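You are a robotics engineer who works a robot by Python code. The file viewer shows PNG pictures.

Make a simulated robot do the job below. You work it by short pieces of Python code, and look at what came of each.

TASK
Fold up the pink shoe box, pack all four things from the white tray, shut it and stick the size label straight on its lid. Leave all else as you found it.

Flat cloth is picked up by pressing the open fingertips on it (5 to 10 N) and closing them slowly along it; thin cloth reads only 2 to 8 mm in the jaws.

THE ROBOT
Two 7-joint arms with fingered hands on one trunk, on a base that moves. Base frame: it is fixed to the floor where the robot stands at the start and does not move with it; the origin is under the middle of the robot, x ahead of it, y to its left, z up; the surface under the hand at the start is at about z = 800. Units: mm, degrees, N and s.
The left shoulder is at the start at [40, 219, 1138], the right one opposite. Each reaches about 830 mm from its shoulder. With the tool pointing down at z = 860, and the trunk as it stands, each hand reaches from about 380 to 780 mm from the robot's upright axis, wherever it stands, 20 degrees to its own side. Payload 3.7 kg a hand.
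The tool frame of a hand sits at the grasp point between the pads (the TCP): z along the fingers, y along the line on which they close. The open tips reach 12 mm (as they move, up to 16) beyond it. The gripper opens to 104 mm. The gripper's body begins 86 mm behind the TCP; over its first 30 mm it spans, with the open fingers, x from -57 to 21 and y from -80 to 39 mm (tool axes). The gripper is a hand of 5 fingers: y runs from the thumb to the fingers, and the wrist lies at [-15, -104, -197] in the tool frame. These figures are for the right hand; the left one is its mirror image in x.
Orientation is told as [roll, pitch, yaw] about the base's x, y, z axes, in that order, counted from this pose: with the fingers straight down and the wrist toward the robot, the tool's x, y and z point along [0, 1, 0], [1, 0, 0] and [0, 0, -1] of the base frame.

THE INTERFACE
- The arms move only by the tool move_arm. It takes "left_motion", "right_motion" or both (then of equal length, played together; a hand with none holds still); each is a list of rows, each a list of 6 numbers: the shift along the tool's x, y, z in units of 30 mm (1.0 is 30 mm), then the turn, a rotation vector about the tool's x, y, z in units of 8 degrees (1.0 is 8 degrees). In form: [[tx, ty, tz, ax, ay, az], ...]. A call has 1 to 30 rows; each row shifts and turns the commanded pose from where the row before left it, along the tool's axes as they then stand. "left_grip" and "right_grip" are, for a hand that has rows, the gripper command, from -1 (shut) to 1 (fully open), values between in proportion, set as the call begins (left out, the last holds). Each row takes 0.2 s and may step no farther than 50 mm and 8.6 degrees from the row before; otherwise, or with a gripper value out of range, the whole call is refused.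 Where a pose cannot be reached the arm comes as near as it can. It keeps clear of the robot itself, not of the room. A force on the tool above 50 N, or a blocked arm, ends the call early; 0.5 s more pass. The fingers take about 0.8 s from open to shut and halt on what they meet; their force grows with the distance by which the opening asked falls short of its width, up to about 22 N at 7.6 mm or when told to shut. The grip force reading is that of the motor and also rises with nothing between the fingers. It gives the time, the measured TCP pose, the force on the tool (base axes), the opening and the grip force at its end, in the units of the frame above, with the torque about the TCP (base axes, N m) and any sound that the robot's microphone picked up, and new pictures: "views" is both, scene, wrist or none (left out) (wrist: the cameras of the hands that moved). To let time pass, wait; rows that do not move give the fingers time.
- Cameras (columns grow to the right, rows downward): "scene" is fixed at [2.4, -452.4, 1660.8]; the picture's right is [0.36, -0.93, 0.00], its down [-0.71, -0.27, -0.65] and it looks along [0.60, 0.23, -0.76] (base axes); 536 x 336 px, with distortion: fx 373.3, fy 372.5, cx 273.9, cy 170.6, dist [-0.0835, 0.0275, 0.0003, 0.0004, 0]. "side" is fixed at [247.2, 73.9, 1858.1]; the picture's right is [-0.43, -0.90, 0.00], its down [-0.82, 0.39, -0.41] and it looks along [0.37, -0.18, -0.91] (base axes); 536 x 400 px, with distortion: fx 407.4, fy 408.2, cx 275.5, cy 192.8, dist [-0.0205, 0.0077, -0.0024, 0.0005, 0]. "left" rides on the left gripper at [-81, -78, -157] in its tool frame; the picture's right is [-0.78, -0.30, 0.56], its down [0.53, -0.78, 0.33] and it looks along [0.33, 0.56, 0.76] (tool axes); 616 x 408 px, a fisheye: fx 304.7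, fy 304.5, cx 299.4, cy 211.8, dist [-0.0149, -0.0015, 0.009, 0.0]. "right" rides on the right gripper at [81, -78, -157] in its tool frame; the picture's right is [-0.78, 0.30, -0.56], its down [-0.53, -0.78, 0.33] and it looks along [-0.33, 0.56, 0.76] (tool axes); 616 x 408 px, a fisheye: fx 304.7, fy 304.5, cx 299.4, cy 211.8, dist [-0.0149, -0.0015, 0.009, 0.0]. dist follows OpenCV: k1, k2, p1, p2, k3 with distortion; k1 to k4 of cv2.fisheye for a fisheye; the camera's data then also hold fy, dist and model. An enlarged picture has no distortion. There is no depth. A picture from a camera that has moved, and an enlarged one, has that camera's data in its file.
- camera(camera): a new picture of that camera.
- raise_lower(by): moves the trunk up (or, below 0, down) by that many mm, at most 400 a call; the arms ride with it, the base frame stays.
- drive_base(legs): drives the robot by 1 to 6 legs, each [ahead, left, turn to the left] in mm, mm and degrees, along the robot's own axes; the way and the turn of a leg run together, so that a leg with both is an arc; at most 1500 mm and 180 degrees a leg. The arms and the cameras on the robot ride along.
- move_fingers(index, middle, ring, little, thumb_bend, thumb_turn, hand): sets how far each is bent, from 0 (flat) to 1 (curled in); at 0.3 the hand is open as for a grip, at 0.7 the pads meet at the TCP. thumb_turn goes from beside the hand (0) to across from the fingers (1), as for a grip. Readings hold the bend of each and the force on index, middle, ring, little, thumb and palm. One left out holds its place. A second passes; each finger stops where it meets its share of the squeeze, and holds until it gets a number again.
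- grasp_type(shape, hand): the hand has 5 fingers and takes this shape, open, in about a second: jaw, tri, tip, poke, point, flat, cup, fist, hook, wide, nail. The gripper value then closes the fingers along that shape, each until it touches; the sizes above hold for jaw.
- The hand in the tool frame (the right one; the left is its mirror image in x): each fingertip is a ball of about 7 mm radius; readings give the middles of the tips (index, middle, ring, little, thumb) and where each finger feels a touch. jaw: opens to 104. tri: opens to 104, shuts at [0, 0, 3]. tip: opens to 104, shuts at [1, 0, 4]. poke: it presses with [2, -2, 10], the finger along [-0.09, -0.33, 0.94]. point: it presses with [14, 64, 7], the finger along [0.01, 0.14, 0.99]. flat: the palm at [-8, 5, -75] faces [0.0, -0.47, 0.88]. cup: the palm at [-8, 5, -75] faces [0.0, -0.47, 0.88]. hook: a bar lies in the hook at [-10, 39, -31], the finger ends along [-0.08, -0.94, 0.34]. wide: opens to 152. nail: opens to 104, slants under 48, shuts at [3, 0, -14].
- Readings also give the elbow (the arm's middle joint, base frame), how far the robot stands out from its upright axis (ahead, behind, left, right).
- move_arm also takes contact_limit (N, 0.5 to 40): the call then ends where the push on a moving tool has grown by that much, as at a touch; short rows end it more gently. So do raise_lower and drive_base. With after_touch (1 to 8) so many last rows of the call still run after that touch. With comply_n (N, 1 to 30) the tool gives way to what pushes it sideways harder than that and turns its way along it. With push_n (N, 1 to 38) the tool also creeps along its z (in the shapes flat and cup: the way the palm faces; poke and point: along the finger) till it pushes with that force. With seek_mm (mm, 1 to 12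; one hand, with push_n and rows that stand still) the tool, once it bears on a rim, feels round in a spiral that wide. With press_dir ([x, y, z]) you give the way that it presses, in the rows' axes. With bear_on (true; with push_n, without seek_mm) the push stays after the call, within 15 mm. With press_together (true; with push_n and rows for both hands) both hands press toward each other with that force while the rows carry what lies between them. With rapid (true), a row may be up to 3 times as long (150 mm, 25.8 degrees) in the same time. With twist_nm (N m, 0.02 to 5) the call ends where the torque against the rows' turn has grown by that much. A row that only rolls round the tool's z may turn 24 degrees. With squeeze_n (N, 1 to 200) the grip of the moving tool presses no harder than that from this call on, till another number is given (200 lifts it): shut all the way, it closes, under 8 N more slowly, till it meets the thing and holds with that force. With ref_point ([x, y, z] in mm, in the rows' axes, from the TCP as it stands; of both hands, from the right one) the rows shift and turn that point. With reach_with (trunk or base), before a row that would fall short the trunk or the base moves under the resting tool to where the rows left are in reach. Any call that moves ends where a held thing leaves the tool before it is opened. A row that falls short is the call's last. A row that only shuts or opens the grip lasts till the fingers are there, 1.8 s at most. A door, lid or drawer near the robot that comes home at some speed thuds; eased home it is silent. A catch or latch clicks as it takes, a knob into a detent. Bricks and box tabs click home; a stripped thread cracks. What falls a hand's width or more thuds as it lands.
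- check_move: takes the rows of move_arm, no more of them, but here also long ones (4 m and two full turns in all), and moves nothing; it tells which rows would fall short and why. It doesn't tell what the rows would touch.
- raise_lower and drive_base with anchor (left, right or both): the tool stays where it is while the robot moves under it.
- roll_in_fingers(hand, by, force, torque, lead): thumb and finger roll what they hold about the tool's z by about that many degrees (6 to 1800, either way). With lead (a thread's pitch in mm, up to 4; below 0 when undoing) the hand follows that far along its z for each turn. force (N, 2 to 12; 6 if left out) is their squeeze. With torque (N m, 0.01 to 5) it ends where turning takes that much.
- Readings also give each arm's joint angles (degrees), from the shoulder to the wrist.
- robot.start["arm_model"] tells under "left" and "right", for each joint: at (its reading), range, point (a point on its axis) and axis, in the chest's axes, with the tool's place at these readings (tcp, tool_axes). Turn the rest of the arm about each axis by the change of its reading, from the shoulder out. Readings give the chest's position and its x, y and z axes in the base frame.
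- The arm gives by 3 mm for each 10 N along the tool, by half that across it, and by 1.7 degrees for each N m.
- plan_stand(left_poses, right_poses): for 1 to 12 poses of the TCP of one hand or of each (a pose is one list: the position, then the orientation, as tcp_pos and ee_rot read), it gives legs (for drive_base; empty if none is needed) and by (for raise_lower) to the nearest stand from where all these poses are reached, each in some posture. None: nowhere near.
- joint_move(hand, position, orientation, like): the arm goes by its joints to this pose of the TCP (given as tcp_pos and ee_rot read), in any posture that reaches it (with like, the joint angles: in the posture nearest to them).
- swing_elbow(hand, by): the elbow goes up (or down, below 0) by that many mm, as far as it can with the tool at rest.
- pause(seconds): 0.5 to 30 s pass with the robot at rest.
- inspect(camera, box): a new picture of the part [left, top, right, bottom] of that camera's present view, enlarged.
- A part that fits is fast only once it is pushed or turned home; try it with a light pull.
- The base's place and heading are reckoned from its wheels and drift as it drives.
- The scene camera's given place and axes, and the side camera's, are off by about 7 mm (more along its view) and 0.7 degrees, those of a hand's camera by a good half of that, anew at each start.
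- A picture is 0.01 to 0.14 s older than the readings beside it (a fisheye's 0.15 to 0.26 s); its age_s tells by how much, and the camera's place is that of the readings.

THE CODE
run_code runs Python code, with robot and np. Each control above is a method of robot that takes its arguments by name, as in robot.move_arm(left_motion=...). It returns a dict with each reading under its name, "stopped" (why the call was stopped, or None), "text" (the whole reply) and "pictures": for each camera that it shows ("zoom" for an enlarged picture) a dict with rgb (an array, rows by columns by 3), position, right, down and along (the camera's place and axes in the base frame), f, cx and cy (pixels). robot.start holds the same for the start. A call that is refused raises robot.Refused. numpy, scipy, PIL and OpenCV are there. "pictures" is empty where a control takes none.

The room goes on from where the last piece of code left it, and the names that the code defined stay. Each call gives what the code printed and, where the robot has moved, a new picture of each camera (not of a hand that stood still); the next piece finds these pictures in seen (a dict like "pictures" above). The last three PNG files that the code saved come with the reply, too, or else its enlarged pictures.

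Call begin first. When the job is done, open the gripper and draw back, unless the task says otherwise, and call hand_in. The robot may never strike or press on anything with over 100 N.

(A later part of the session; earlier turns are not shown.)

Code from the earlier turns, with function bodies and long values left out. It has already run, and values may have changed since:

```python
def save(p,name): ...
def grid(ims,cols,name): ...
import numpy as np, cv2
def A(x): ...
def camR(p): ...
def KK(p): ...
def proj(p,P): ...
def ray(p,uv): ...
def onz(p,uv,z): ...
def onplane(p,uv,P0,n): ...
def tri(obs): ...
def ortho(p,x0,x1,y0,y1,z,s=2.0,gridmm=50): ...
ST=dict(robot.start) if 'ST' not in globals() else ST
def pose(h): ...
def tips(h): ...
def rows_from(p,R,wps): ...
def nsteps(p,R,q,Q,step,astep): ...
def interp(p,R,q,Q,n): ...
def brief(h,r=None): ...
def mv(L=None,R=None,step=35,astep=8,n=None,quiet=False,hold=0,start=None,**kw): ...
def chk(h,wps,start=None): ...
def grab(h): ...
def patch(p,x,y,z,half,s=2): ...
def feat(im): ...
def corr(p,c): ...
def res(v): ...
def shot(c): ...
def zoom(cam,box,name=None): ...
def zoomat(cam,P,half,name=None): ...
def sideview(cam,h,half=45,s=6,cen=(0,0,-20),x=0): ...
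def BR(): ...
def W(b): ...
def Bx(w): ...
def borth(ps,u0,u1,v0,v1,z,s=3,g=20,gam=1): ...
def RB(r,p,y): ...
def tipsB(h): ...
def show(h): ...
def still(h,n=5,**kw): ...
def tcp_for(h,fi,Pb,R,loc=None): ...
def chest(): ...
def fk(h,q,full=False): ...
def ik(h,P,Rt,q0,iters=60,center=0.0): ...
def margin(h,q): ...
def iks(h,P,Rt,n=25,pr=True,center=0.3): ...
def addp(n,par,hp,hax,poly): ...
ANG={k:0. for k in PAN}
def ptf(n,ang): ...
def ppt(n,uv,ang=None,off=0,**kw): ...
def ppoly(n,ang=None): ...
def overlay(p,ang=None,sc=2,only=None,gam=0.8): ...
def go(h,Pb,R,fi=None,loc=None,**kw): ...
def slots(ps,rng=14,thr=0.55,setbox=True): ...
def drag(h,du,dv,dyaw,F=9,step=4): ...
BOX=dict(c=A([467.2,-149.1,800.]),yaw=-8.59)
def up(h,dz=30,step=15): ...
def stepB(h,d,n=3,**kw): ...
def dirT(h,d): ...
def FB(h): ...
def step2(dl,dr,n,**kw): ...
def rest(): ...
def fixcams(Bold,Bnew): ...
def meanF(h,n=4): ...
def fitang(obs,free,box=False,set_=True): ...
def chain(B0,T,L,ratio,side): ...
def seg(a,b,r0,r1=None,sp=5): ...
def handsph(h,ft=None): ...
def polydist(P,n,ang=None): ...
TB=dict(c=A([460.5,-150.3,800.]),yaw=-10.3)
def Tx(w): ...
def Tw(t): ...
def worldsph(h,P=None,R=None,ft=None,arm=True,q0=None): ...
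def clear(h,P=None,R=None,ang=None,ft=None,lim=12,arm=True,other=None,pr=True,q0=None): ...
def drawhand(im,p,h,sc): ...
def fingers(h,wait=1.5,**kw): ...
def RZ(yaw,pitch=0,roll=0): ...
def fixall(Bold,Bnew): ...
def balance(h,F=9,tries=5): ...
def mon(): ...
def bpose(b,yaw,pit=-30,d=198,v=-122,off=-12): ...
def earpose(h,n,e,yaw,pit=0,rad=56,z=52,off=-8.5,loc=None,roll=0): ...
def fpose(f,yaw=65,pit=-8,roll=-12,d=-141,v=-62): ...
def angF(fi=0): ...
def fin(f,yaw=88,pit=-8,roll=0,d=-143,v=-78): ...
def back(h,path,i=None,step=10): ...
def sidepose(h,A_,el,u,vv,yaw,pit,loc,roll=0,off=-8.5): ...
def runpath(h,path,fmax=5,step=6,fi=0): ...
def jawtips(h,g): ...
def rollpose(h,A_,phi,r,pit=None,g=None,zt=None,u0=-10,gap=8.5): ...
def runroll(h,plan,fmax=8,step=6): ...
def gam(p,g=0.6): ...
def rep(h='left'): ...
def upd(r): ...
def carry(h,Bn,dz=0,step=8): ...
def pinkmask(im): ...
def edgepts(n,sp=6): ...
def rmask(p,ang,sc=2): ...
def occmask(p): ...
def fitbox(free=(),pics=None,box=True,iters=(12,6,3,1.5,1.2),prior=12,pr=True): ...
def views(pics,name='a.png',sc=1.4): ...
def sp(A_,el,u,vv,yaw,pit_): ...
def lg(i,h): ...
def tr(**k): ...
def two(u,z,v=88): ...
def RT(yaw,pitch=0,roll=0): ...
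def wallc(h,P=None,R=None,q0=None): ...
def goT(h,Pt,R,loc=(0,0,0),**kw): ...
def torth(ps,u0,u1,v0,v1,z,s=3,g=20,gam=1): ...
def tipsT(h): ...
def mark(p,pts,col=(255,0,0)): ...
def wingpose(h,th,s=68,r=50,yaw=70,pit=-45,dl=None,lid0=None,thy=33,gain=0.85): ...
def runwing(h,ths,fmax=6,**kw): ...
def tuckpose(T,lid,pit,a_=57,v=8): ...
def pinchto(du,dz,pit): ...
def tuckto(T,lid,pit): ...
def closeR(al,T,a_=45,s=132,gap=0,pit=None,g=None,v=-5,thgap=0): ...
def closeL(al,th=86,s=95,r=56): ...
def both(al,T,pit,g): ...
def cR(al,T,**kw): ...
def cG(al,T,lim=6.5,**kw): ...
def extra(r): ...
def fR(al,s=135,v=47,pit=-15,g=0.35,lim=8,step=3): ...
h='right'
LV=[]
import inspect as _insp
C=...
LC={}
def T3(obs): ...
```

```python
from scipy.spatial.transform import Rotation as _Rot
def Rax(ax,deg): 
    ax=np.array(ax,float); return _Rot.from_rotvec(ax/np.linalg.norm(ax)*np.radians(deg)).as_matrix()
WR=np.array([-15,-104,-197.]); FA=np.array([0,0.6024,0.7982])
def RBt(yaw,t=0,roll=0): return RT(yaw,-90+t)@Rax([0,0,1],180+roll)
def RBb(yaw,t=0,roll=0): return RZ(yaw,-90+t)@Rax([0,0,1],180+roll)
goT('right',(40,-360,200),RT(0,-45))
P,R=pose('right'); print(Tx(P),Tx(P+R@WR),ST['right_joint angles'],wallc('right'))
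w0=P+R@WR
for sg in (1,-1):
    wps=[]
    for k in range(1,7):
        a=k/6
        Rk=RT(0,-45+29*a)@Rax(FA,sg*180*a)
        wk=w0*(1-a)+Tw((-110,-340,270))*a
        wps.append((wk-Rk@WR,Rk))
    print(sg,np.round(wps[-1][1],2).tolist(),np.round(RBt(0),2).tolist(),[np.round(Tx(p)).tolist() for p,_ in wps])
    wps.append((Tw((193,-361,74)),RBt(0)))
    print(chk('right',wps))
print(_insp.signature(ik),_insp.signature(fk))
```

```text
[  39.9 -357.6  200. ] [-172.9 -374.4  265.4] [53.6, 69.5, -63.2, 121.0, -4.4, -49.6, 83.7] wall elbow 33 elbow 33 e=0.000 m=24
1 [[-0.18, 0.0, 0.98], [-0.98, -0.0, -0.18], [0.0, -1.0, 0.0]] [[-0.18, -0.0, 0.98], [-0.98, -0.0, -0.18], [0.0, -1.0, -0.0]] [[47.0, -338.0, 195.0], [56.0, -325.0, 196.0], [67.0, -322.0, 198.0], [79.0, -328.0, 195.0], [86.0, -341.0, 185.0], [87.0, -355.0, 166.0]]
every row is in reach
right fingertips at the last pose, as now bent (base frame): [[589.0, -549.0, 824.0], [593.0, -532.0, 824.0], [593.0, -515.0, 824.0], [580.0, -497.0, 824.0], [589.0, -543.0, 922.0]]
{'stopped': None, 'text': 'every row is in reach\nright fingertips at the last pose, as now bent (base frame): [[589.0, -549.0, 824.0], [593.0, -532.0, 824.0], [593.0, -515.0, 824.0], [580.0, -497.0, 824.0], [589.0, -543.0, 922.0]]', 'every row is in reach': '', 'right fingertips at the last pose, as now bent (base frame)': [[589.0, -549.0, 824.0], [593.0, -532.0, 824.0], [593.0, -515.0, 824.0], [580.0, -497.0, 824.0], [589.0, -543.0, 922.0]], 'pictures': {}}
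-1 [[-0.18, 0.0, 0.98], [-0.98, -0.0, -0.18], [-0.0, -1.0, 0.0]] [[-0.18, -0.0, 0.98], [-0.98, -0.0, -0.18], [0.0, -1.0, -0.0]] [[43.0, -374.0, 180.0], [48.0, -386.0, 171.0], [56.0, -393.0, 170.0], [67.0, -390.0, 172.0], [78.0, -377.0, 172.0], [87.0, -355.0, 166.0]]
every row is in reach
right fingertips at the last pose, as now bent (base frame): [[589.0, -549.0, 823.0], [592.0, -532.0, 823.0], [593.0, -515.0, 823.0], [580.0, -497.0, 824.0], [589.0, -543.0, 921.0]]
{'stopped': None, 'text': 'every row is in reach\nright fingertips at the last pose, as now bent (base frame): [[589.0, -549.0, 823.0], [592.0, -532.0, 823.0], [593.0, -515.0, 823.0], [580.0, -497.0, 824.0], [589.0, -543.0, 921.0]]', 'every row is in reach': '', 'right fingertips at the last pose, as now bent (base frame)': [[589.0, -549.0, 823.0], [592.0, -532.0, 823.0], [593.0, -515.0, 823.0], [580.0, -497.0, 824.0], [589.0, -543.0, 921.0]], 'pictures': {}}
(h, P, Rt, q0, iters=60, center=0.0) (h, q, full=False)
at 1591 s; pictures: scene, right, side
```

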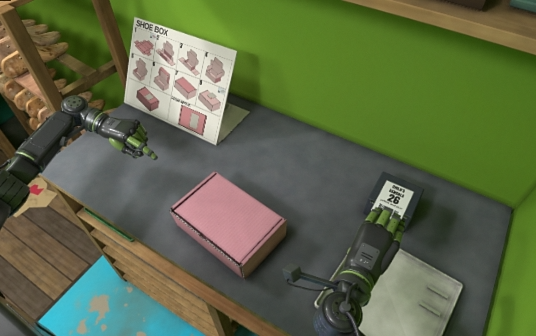

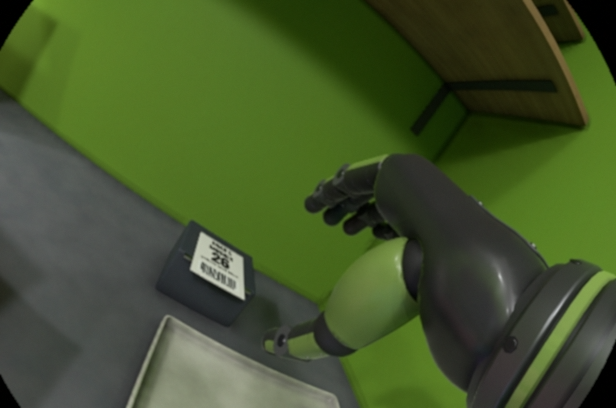

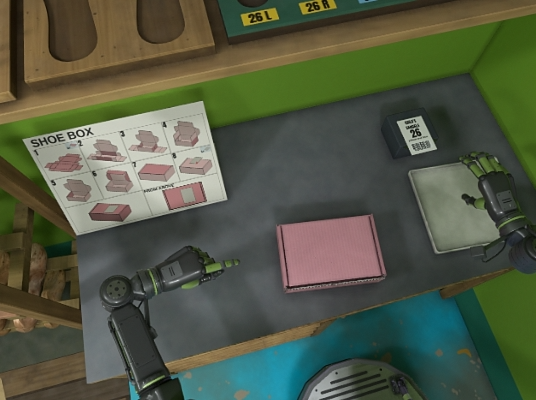

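```python
P,R=pose('right'); w0=P+R@WR
w1=Tw((-140,-290,280))
wps=[(w1-RT(0,-45)@WR,RT(0,-45))]
for k in range(1,7):
    a=k/6
    Rk=RT(0,-45+29*a)@Rax(FA,-180*a)
    wps.append((w1-Rk@WR,Rk))
q=np.array(ST['right_joint angles'])
for p,r in wps:
    print(np.round(Tx(p)),wallc('right',p,r))
mv(R=wps[:1]); print(ST['right_joint angles'],np.round(Tx(np.array(ST['right_elbow']))))
mv(R=wps[1:4]); print(ST['right_joint angles'],np.round(Tx(np.array(ST['right_elbow']))))
mv(R=wps[4:]); print(ST['right_joint angles'],np.round(Tx(np.array(ST['right_elbow']))))
r=robot.grasp_type(shape='tri',hand='right'); upd(r); rest()
print('tri open',ST['right_fingertips'],ST['right_bend'])
for g in (-0.3,-0.8):
    still('right',6,right_grip=g); rest()
    print(g,ST['right_fingertips'],ST['right_bend'],ST['right_opening'])
```

```text
[  73. -275.  214.] wall elbow 96 elbow 96 e=0.000 m=28
[  66. -295.  194.] wall elbow 83 elbow 83 e=0.000 m=28
[  60. -313.  184.] wall elbow 78 elbow 78 e=0.000 m=28
[  57. -326.  182.] wall elbow 75 elbow 75 e=0.000 m=28
[  58. -328.  183.] wall elbow 72 elbow 72 e=0.000 m=28
[  59. -321.  183.] wall elbow 70 elbow 70 e=0.000 m=28
[  57. -305.  176.] wall elbow 69 elbow 69 e=0.000 m=28
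right pos [ 485.  -436.3 1012.9] rot [  0.4 -44.9 -11.1] F [-0.6 -0.4  0.2] ff [0.1 0.  0.  0.1 0.1 0. ] open 82.0
   off [-0.3 -3.4 -1.3]
[60.1, 53.1, -65.3, 116.6, -2.2, -61.5, 77.0] [-305. -538.  247.]
right pos [ 460.4 -480.2  982.5] rot [-72.1  13.4  44.3] F [-0.4 -0.3 -0.9] ff [0.  0.  0.1 0.  0.  0. ] open 82.0
[83.2, 55.0, -93.6, 116.6, 14.0, -63.0, -4.4] [-293. -539.  313.]
right pos [ 463.7 -459.3  975.8] rot [  32.6   89.9 -157.8] F [-0.3  0.   0.4] ff [0.  0.1 0.  0.1 0.1 0.1] open 82.0
[105.4, 50.7, -121.1, 116.5, 31.5, -57.0, -87.0] [-284. -525.  388.]
tri open [[7.6, 56.9, 3.5], [-8.8, 59.2, 4.0], [-24.9, -6.0, -55.2], [-37.3, -9.2, -61.2], [0.2, -59.9, 1.7]] [0.31, 0.3, 0.95, 0.96, 0.3, 0.97]
-0.3 [[8.6, 24.9, 3.6], [-9.1, 25.2, 4.3], [-24.9, -6.0, -55.2], [-36.9, -8.0, -61.6], [0.2, -26.3, 2.9]] [0.56, 0.56, 0.95, 0.96, 0.56, 1.0] 35.2
-0.8 [[9.5, 11.8, 4.8], [-8.6, 11.2, 4.1], [-24.7, -7.3, -56.4], [-35.9, -7.7, -62.7], [0.5, -13.7, 2.7]] [0.66, 0.66, 0.95, 0.96, 0.67, 1.0] 7.9
at 1605 s; pictures: scene, right, side
```

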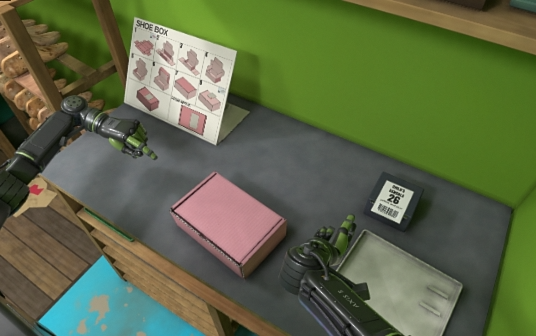

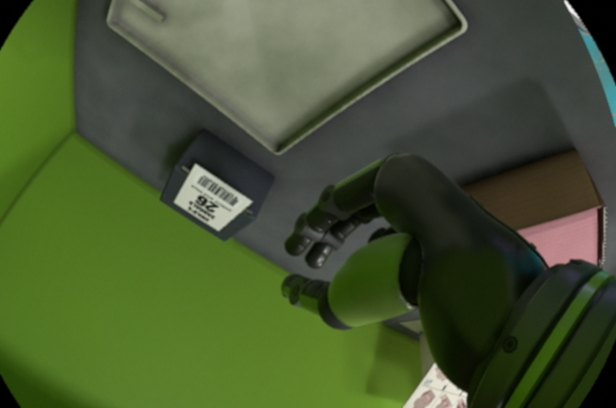

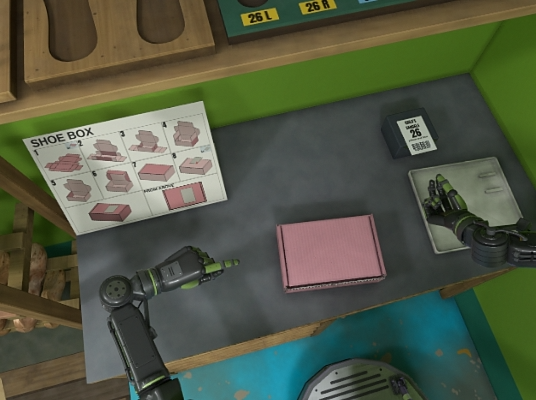

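```python
still('right',4,right_grip=-0.5)
goT('right',(130,-361,130),RBt(0))
print(np.round(Tx(np.array(ST['right_elbow']))))
goT('right',(150,-361,90),RBt(0),step=15)
r=goT('right',(160,-361,74),RBt(0),step=5,contact_limit=4)
rest()
P,R=pose('right'); print(Tx(P),np.round(tipsT('right'),1),np.round(Tx(np.array(ST['right_elbow']))),ST['right_opening'])
Pl=Tw((195,-361,74))
z1=zoomat('right',Pl,70); z2=zoomat('left',Pl,90); z3=zoomat('side',Pl,90); z4=zoomat('scene',Pl,90)
LAB0=[Tw(p) for p in [(295.5,-323.2,74.5),(295.5,-398.5,74.5),(182.7,-398.9,74),(182.4,-323.4,74.2)]]
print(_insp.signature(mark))
ims=[mark(z,LAB0) for z in (z1,z2,z3,z4)]
grid(ims,2,'a.png')
```

```text
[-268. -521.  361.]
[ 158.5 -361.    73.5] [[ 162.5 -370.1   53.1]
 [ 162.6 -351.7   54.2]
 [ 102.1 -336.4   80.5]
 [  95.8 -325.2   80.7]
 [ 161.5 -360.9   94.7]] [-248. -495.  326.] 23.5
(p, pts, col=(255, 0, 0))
at 1611 s; pictures: scene, right, side, a.png
```

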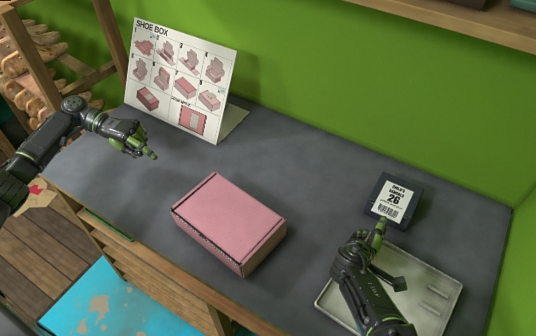

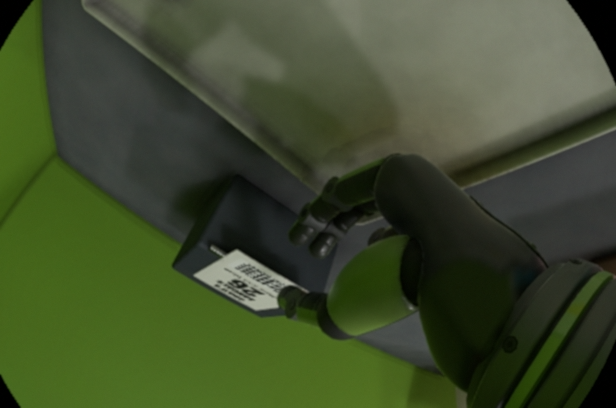

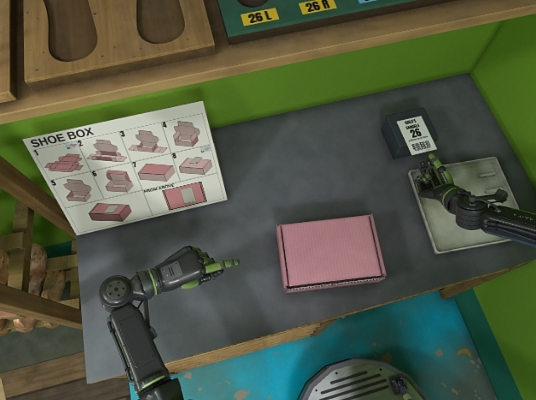

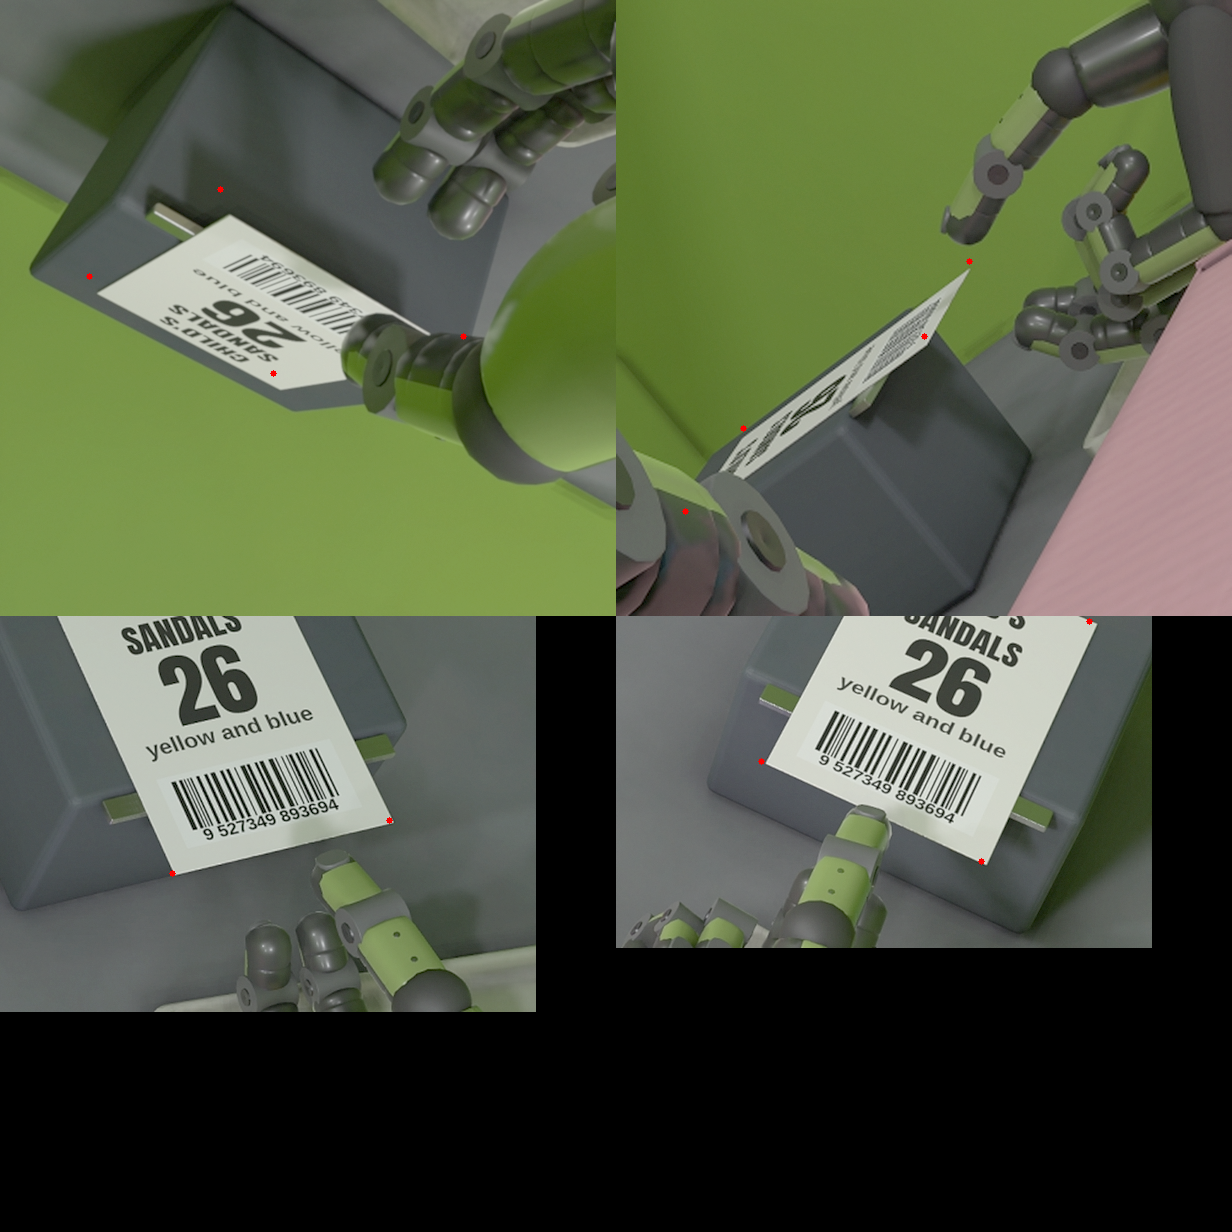

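```python
tp=[Tw(p) for p in tipsT('right')]
ims=[mark(z,tp,(0,255,255)) for z in (z1,z2,z3,z4)]
grid(ims,2,'a.png')
for p in tp: print(np.round(proj(z1,p),1))
print(z1['f'],np.linalg.norm(tp[0]-np.array(z1['position'])))
for nm,obs in dict(NR=[(z1,(229,214)),(z2,(353,269)),(z3,(392,207))],FR=[(z1,(98,293)),(LV[0],(547,346))]).items():
    P,res=tri(obs); print(nm,np.round(Tx(P),1),res)
```

```text
[[392.2 156.6]]
[[448.6 199.6]]
[[676.6 283.7]]
[[747.1 308.7]]
[[367.3 334.6]]
826.1 197.73927853900912
NR [ 182.1 -395.6   75.5] [3.2 3.5 2.7]
FR [ 285.5 -396.3   81.9] [1.9 1.9]
at 1611 s; pictures: a.png
```

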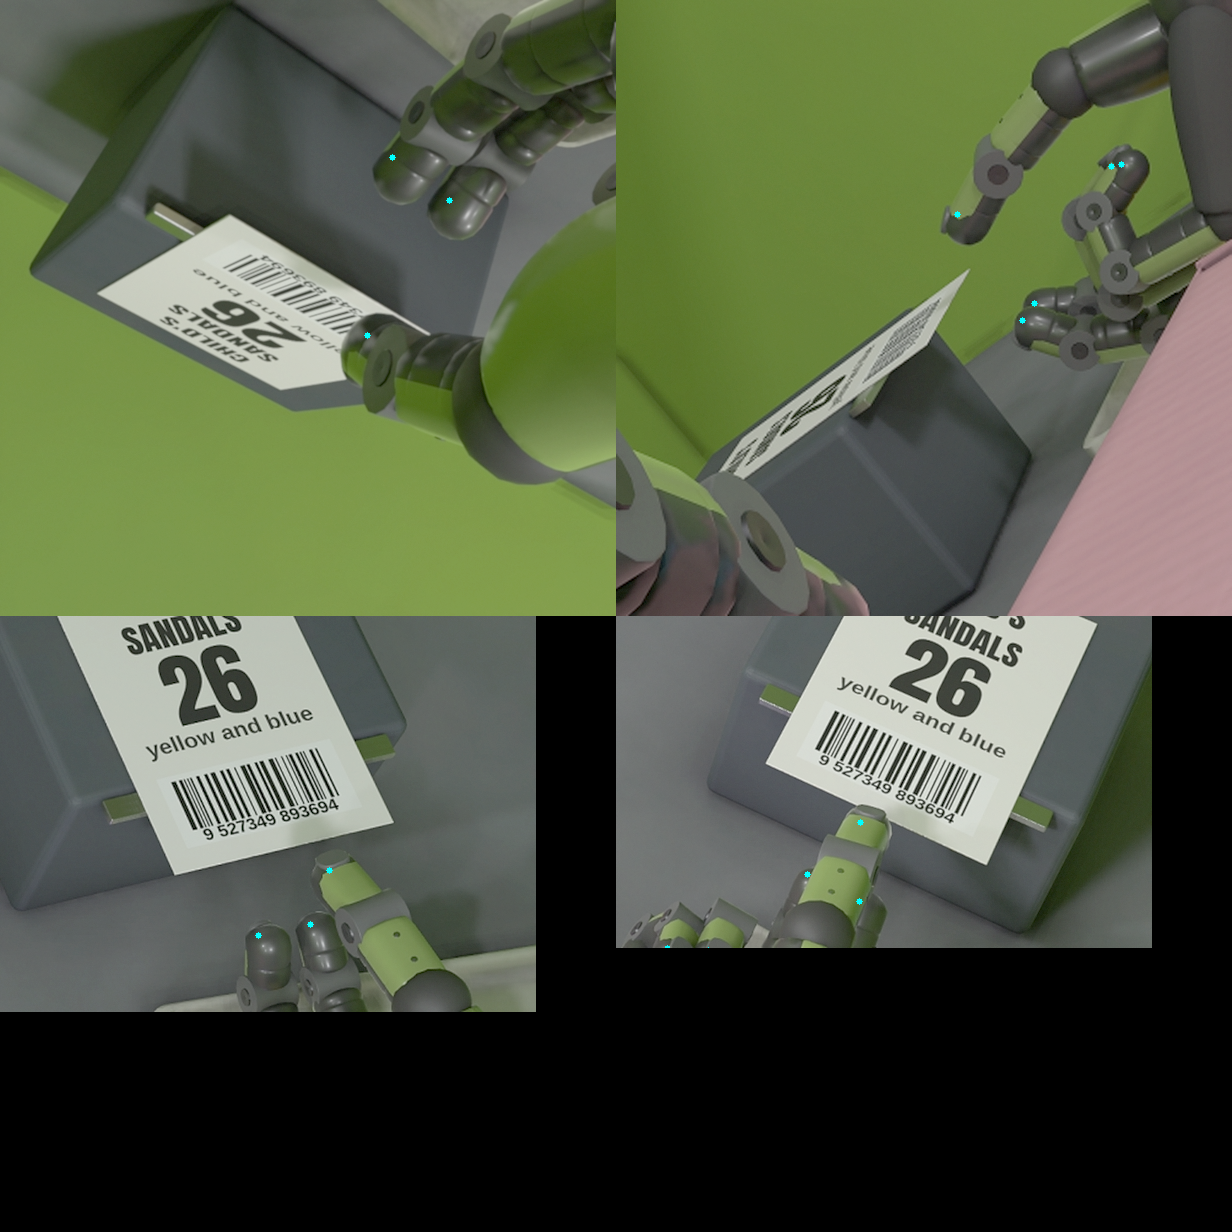

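```python
goT('right',(170,-360.5,76),RBt(0),step=5,contact_limit=3)
r=goT('right',(192,-360.5,76),RBt(0),step=4,contact_limit=2.5)
rest()
P,R=pose('right'); print(Tx(P),np.round(tipsT('right'),1),ST['right_finger forces'],ST['right_force'])
z1=zoomat('right',Pl,70); z2=zoomat('left',Pl,70); z3=zoomat('side',Pl,90); z4=zoomat('scene',Pl,90)
grid([z['rgb'] for z in (z1,z2,z3,z4)],2,'a.png')
```

```text
[ 193.3 -360.    75.5] [[ 197.3 -368.9   55. ]
 [ 197.5 -350.5   56.3]
 [ 137.  -335.2   82.7]
 [ 130.7 -324.    83.1]
 [ 196.3 -360.2   96.7]] [0.1, 0.1, 0.0, 0.0, 0.1, 0.1] [-0.5, 0.0, 0.1]
at 1614 s; pictures: scene, right, side, a.png
```

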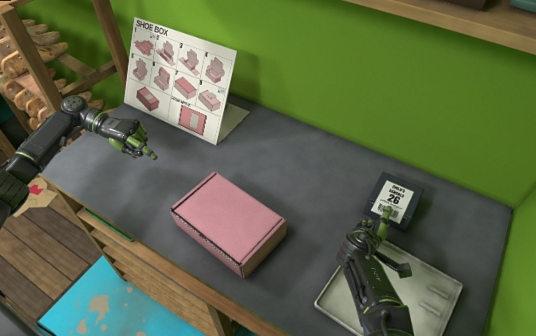

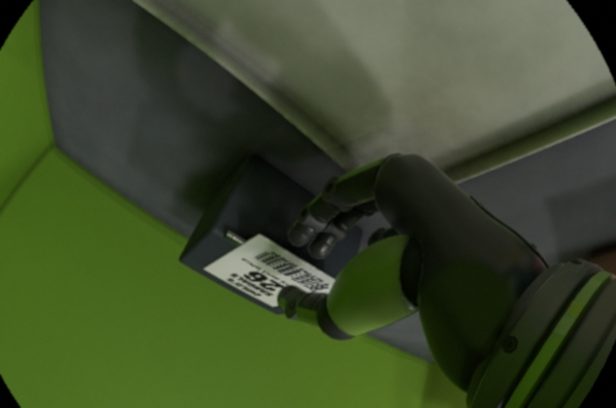

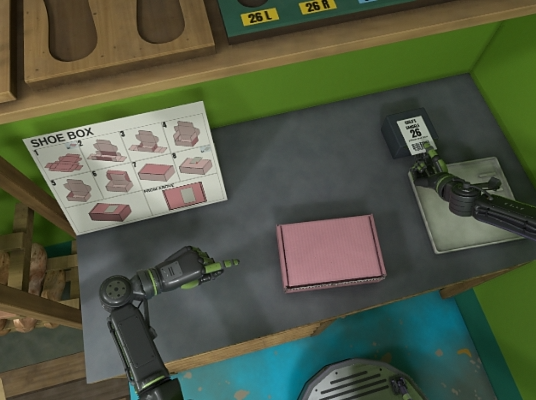

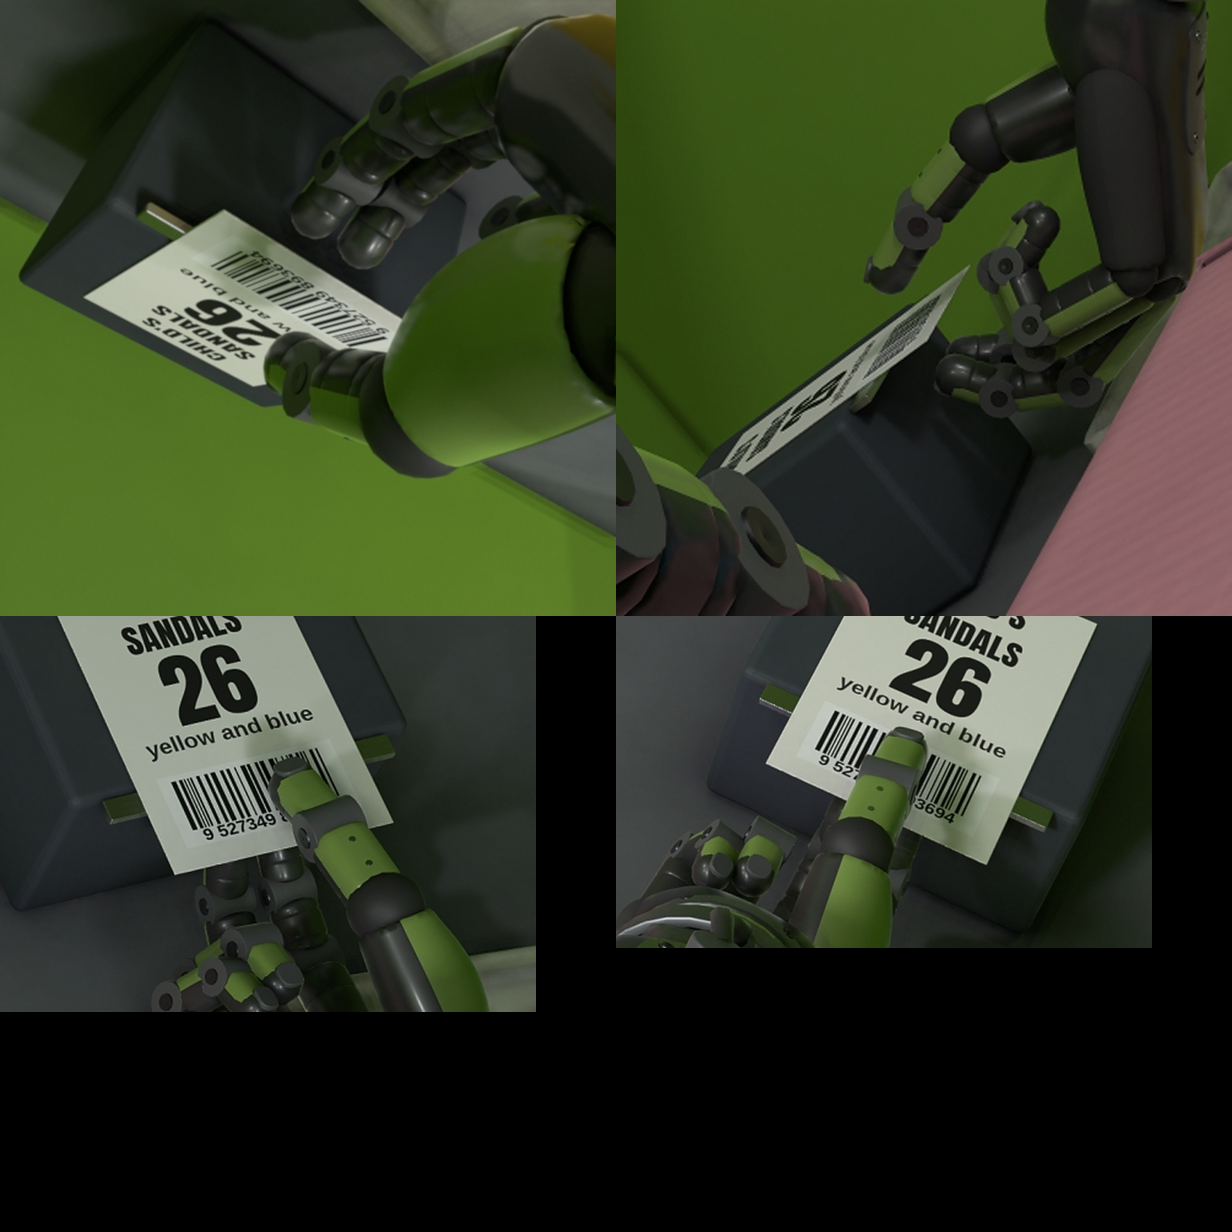

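```python
goT('right',(190,-360.5,76),RBt(0),step=2)
still('right',6,right_grip=-0.78,squeeze_n=7); rest()
print(np.round(tipsT('right'),1),ST['right_finger forces'],ST['right_force'],ST['right_opening'])
still('right',10,right_grip=-1,squeeze_n=7); rest()
print(np.round(tipsT('right'),1),ST['right_finger forces'],ST['right_force'],ST['right_opening'],ST['right_gripper_force'],ST.get('right_touch'))
z1=zoomat('right',Pl,70); z2=zoomat('left',Pl,70); z3=zoomat('side',Pl,90); z4=zoomat('scene',Pl,90)
grid([z['rgb'] for z in (z1,z2,z3,z4)],2,'a.png')
```

```text
[[ 193.7 -371.    62.2]
 [ 194.  -352.7   61.5]
 [ 134.6 -336.3   82.9]
 [ 129.2 -324.4   83.8]
 [ 193.6 -360.9   89.2]] [0.1, 0.0, 0.0, 0.0, 0.0, 0.1] [0.2, -0.2, -0.2] 10.3
[[ 193.9 -370.5   68.4]
 [ 193.5 -354.1   68.7]
 [ 125.9 -336.2   80.6]
 [ 119.5 -323.6   82.4]
 [ 193.  -362.3   80.1]] [2.7, 3.0, 0.0, 0.0, 5.7, 0.1] [-0.4, -1.2, 0.1] 0.0 6.8 [[9.5, 1.3, 4.3], [-8.1, 0.7, 2.5], None, None, [-0.4, 1.4, 3.4]]
at 1620 s; pictures: scene, right, side, a.png
```

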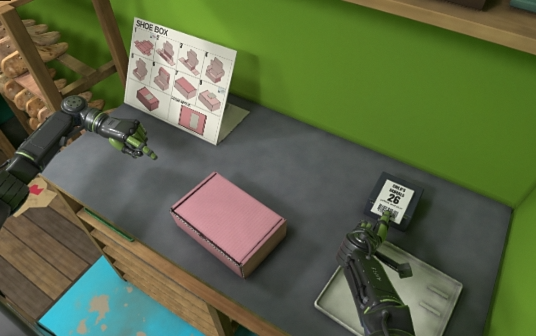

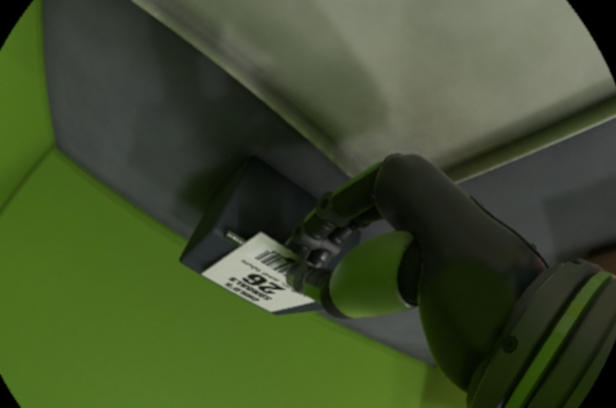

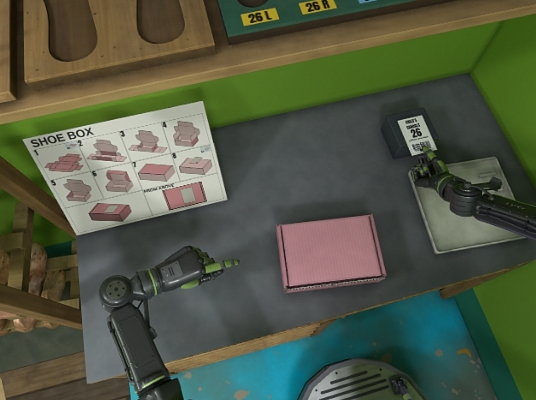

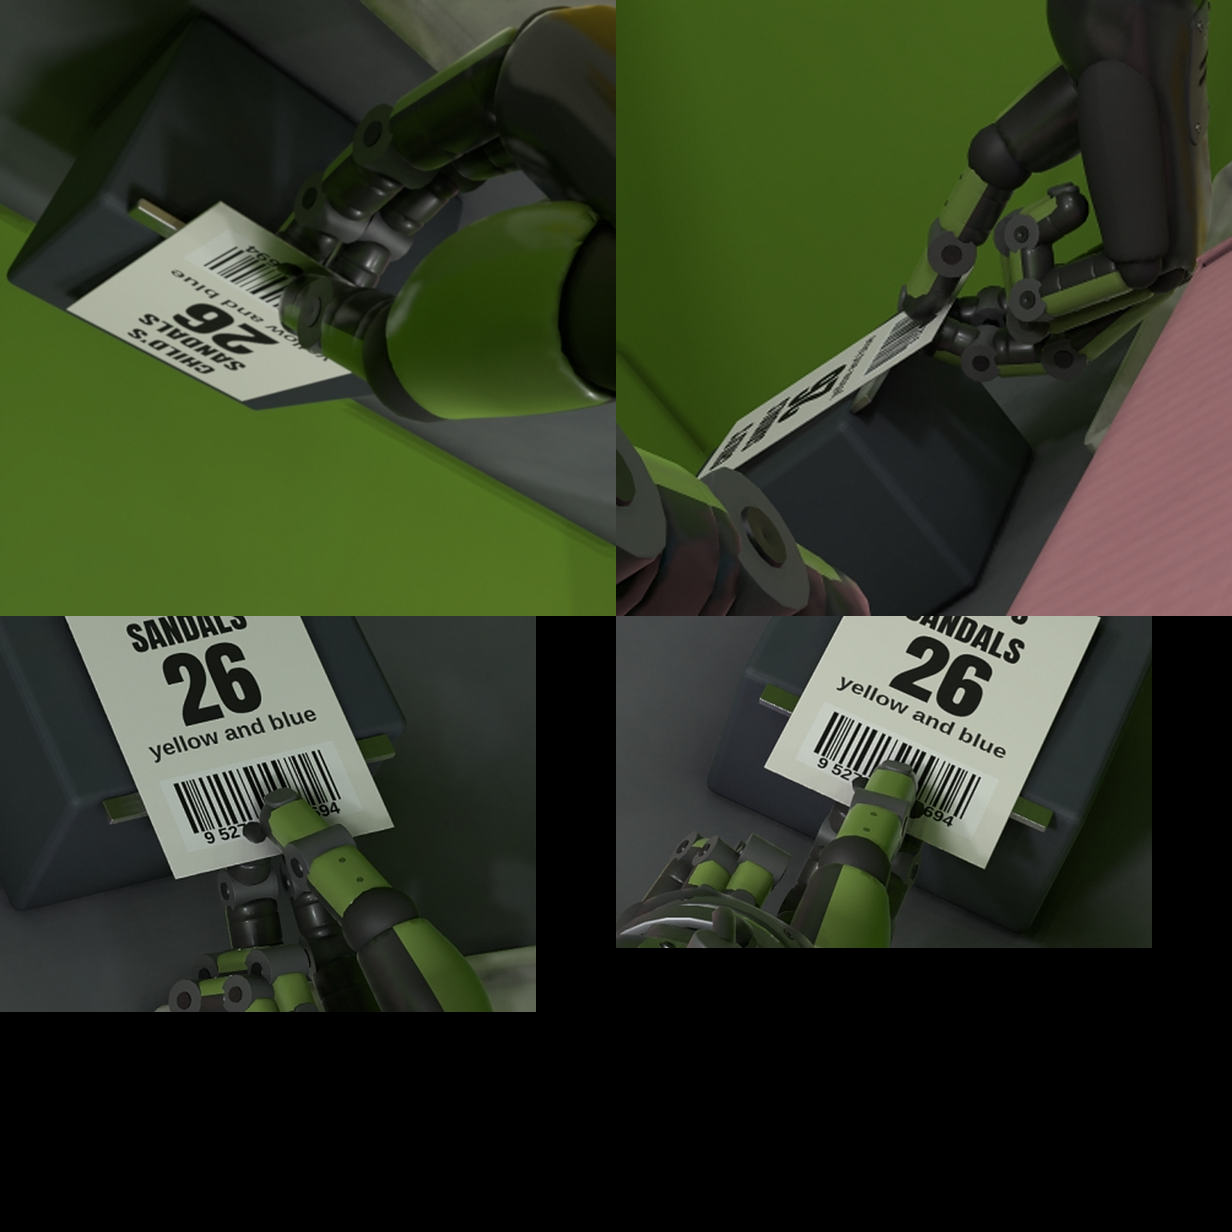

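```python
r=goT('right',(188,-360.5,84),RBt(0),step=2,contact_limit=3)
print(r['stopped'],ST['right_finger forces'],ST['right_force'])
if r['stopped'] is None:
    r=goT('right',(180,-360.5,110),RBt(0),step=4,contact_limit=3)
rest()
print(np.round(tipsT('right'),1),ST['right_finger forces'],ST['right_force'],ST['right_opening'],ST['right_gripper_force'],ST.get('right_touch'))
P,R=pose('right'); Pc=P+R@np.array([0,0,45])
z1=zoomat('right',Pc,80); z2=zoomat('left',Pc,80); z3=zoomat('side',Pc,110); z4=zoomat('scene',Pc,110)
grid([z['rgb'] for z in (z1,z2,z3,z4)],2,'a.png')
```

```text
None [2.7, 2.9, 0.1, 0.0, 5.8, 0.0] [0.0, 0.3, -0.2]
[[ 182.8 -370.1  102.7]
 [ 182.2 -351.   103.7]
 [ 113.8 -336.5  113.9]
 [ 108.  -324.6  115.4]
 [ 182.  -362.6  114.2]] [2.8, 3.0, 0.0, 0.0, 5.9, 0.0] [0.3, -0.2, 0.4] 0.0 6.7 [[8.6, 1.2, 4.0], [-8.8, 0.5, 3.7], None, None, [0.5, -0.2, 2.8]]
at 1624 s; pictures: scene, right, side, a.png
```

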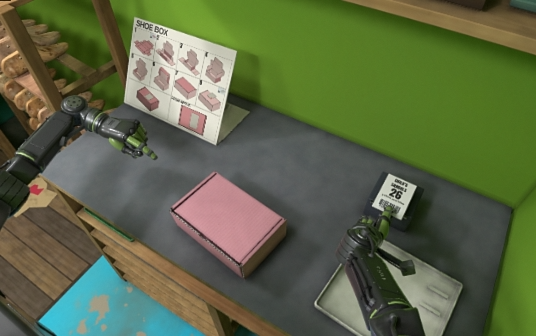

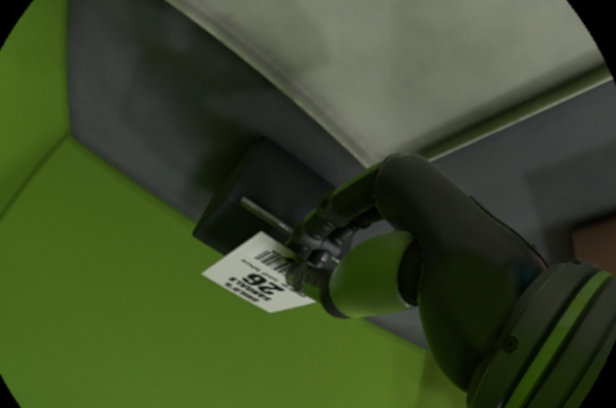

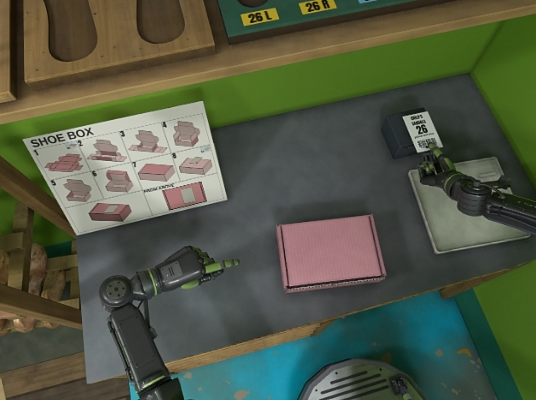

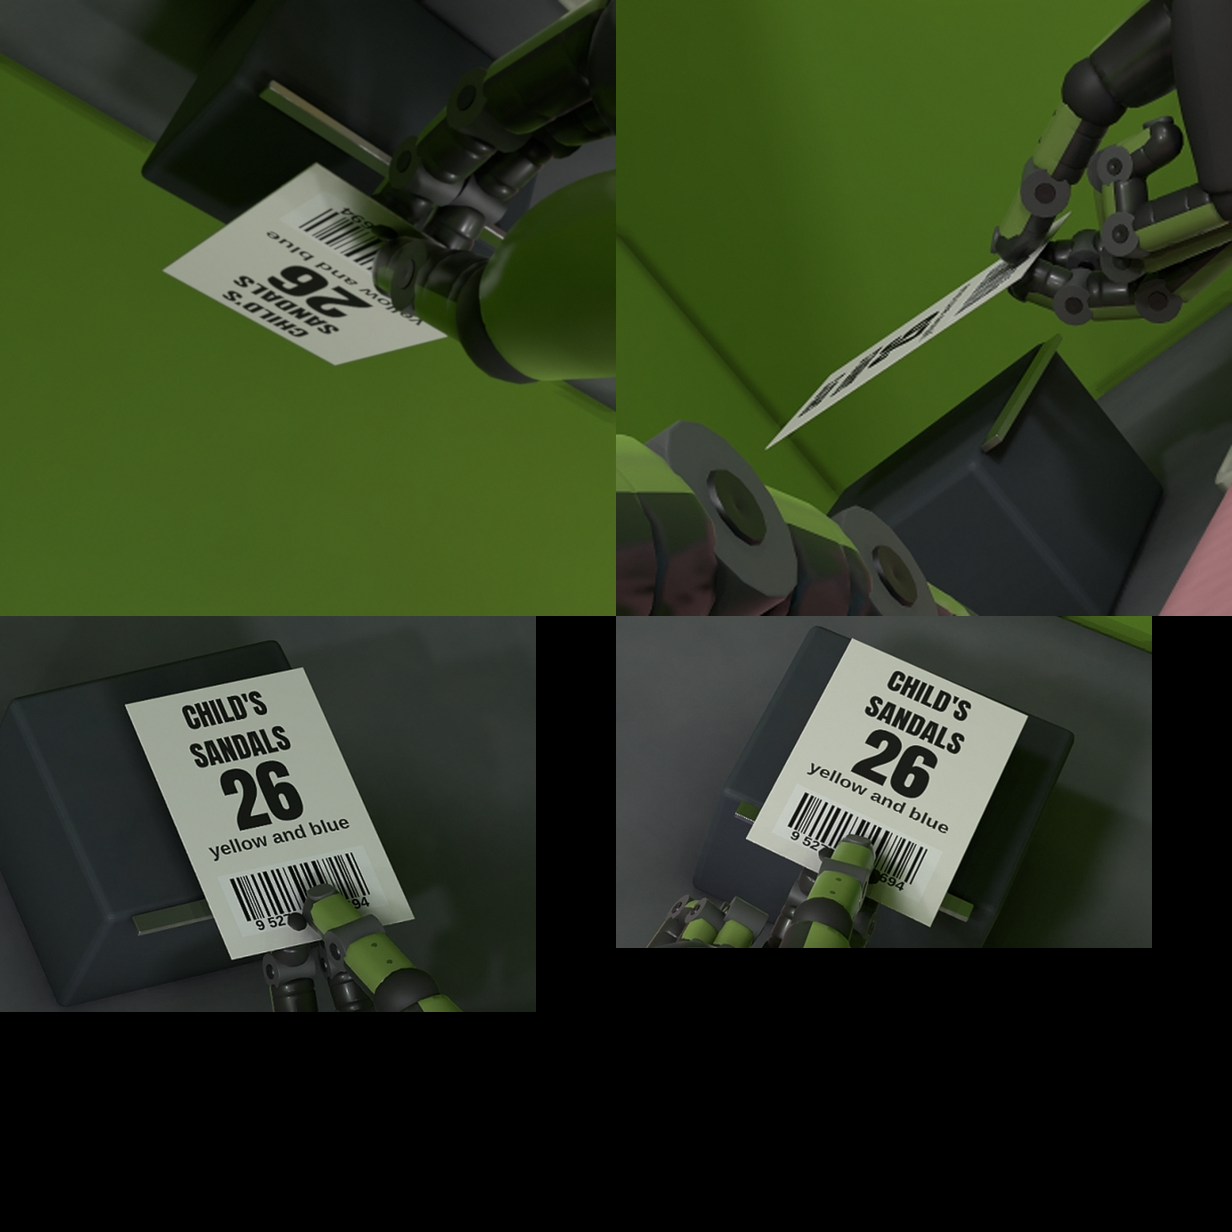

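```python
P,R=pose('right')
obs=dict(FL=[(z1,(335,365)),(z2,(150,449)),(z3,(125,88)),(z4,(236,22))],
         FR=[(z1,(163,270)),(z2,(216,373)),(z3,(303,51)),(z4,(411,100))],
         NR=[(z1,(316,163)),(z2,(455,211)),(z3,(414,302)),(z4,(315,310))],
         NL=[(z3,(231,344)),(z4,(130,223))])
for k,v in obs.items():
    Q,res=tri(v); print(k,np.round(Tx(Q),1),'tool',np.round(R.T@(Q-P),1),res)
s=shot('side'); 
zc=robot.inspect(camera='side',box=[150,170,222,222])['pictures']['zoom']
zs=robot.inspect(camera='scene',box=[160,92,222,142])['pictures']['zoom']
from PIL import Image
grid([np.array(Image.fromarray(z['rgb']).resize((z['rgb'].shape[1]*3//2,z['rgb'].shape[0]*3//2),Image.BICUBIC)) for z in (zc,zs)],2,'a.png')
print(zc['rgb'].shape,zs['rgb'].shape)
```

```text
FL [ 283.9 -323.3  115.5] tool [-38.2  -5.8 104.8] [4.1 3.5 1.4 2.4]
FR [ 283.1 -398.4  114. ] tool [ 36.9  -4.2 104.2] [4.4 3.2 1.6 2.8]
NR [ 170.5 -398.3  106.9] tool [37.1  2.7 -8.4] [4.4 3.  1.4 2.7]
NL [ 170.9 -324.9  106.2] tool [-36.4   3.3  -8.2] [0.4 0.4]
(396, 536, 3) (332, 536, 3)
at 1624 s; pictures: a.png
```

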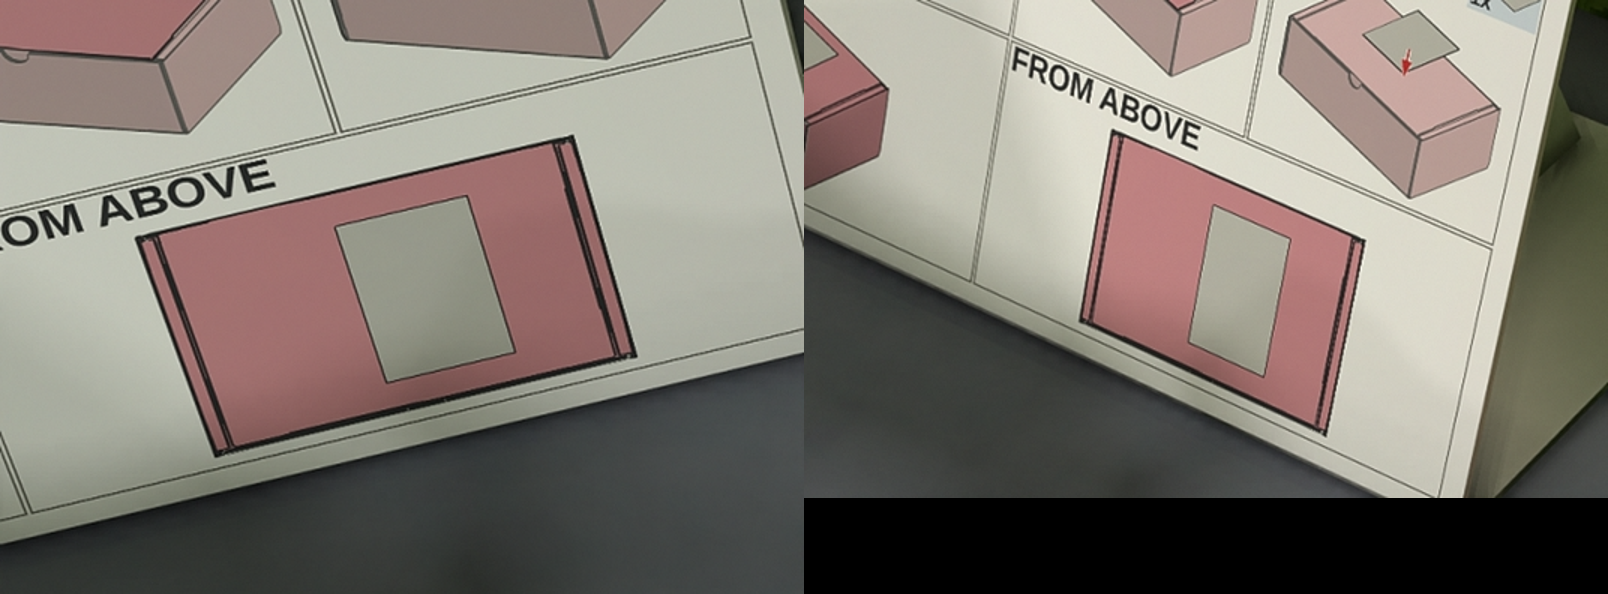

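```python
import cv2
for bo,la in (([(135,237),(574,135),(637,356),(215,457)],[(335,227),(468,196),(516,352),(387,383)]),
              ([(1113,129),(1365,240),(1326,436),(1080,321)],[(1214,205),(1291,239),(1264,377),(1188,342)])):
    H=cv2.getPerspectiveTransform(np.float32(bo),np.float32([(-.5,.5),(.5,.5),(.5,-.5),(-.5,-.5)]))
    q=cv2.perspectiveTransform(np.float32([la]),H)[0]
    w=(q[1,0]+q[2,0]-q[0,0]-q[3,0])/2; h=(q[0,1]+q[1,1]-q[2,1]-q[3,1])/2
    print(np.round(q,3).tolist(),'box size',75/w,113/h,'centre right,back',q[:,0].mean()*75/w,q[:,1].mean()*113/h)
Pb=W((0,0,80))
b1=zoomat('side',Pb,150); b2=zoomat('scene',Pb,150)
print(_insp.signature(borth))
im=borth([b1,b2],-100,110,-145,145,80,3,20)
print(type(im))
save(im,'a.png') if not isinstance(im,list) else grid(im,2,'a.png')
```

```text
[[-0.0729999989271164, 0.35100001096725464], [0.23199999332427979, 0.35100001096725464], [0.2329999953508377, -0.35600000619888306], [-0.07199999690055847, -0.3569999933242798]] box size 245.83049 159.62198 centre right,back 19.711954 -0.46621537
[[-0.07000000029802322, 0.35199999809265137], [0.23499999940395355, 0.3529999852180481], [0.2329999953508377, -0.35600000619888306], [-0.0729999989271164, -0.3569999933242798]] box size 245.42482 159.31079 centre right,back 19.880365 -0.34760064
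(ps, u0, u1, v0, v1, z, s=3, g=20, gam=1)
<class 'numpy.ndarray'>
at 1624 s; pictures: a.png
```

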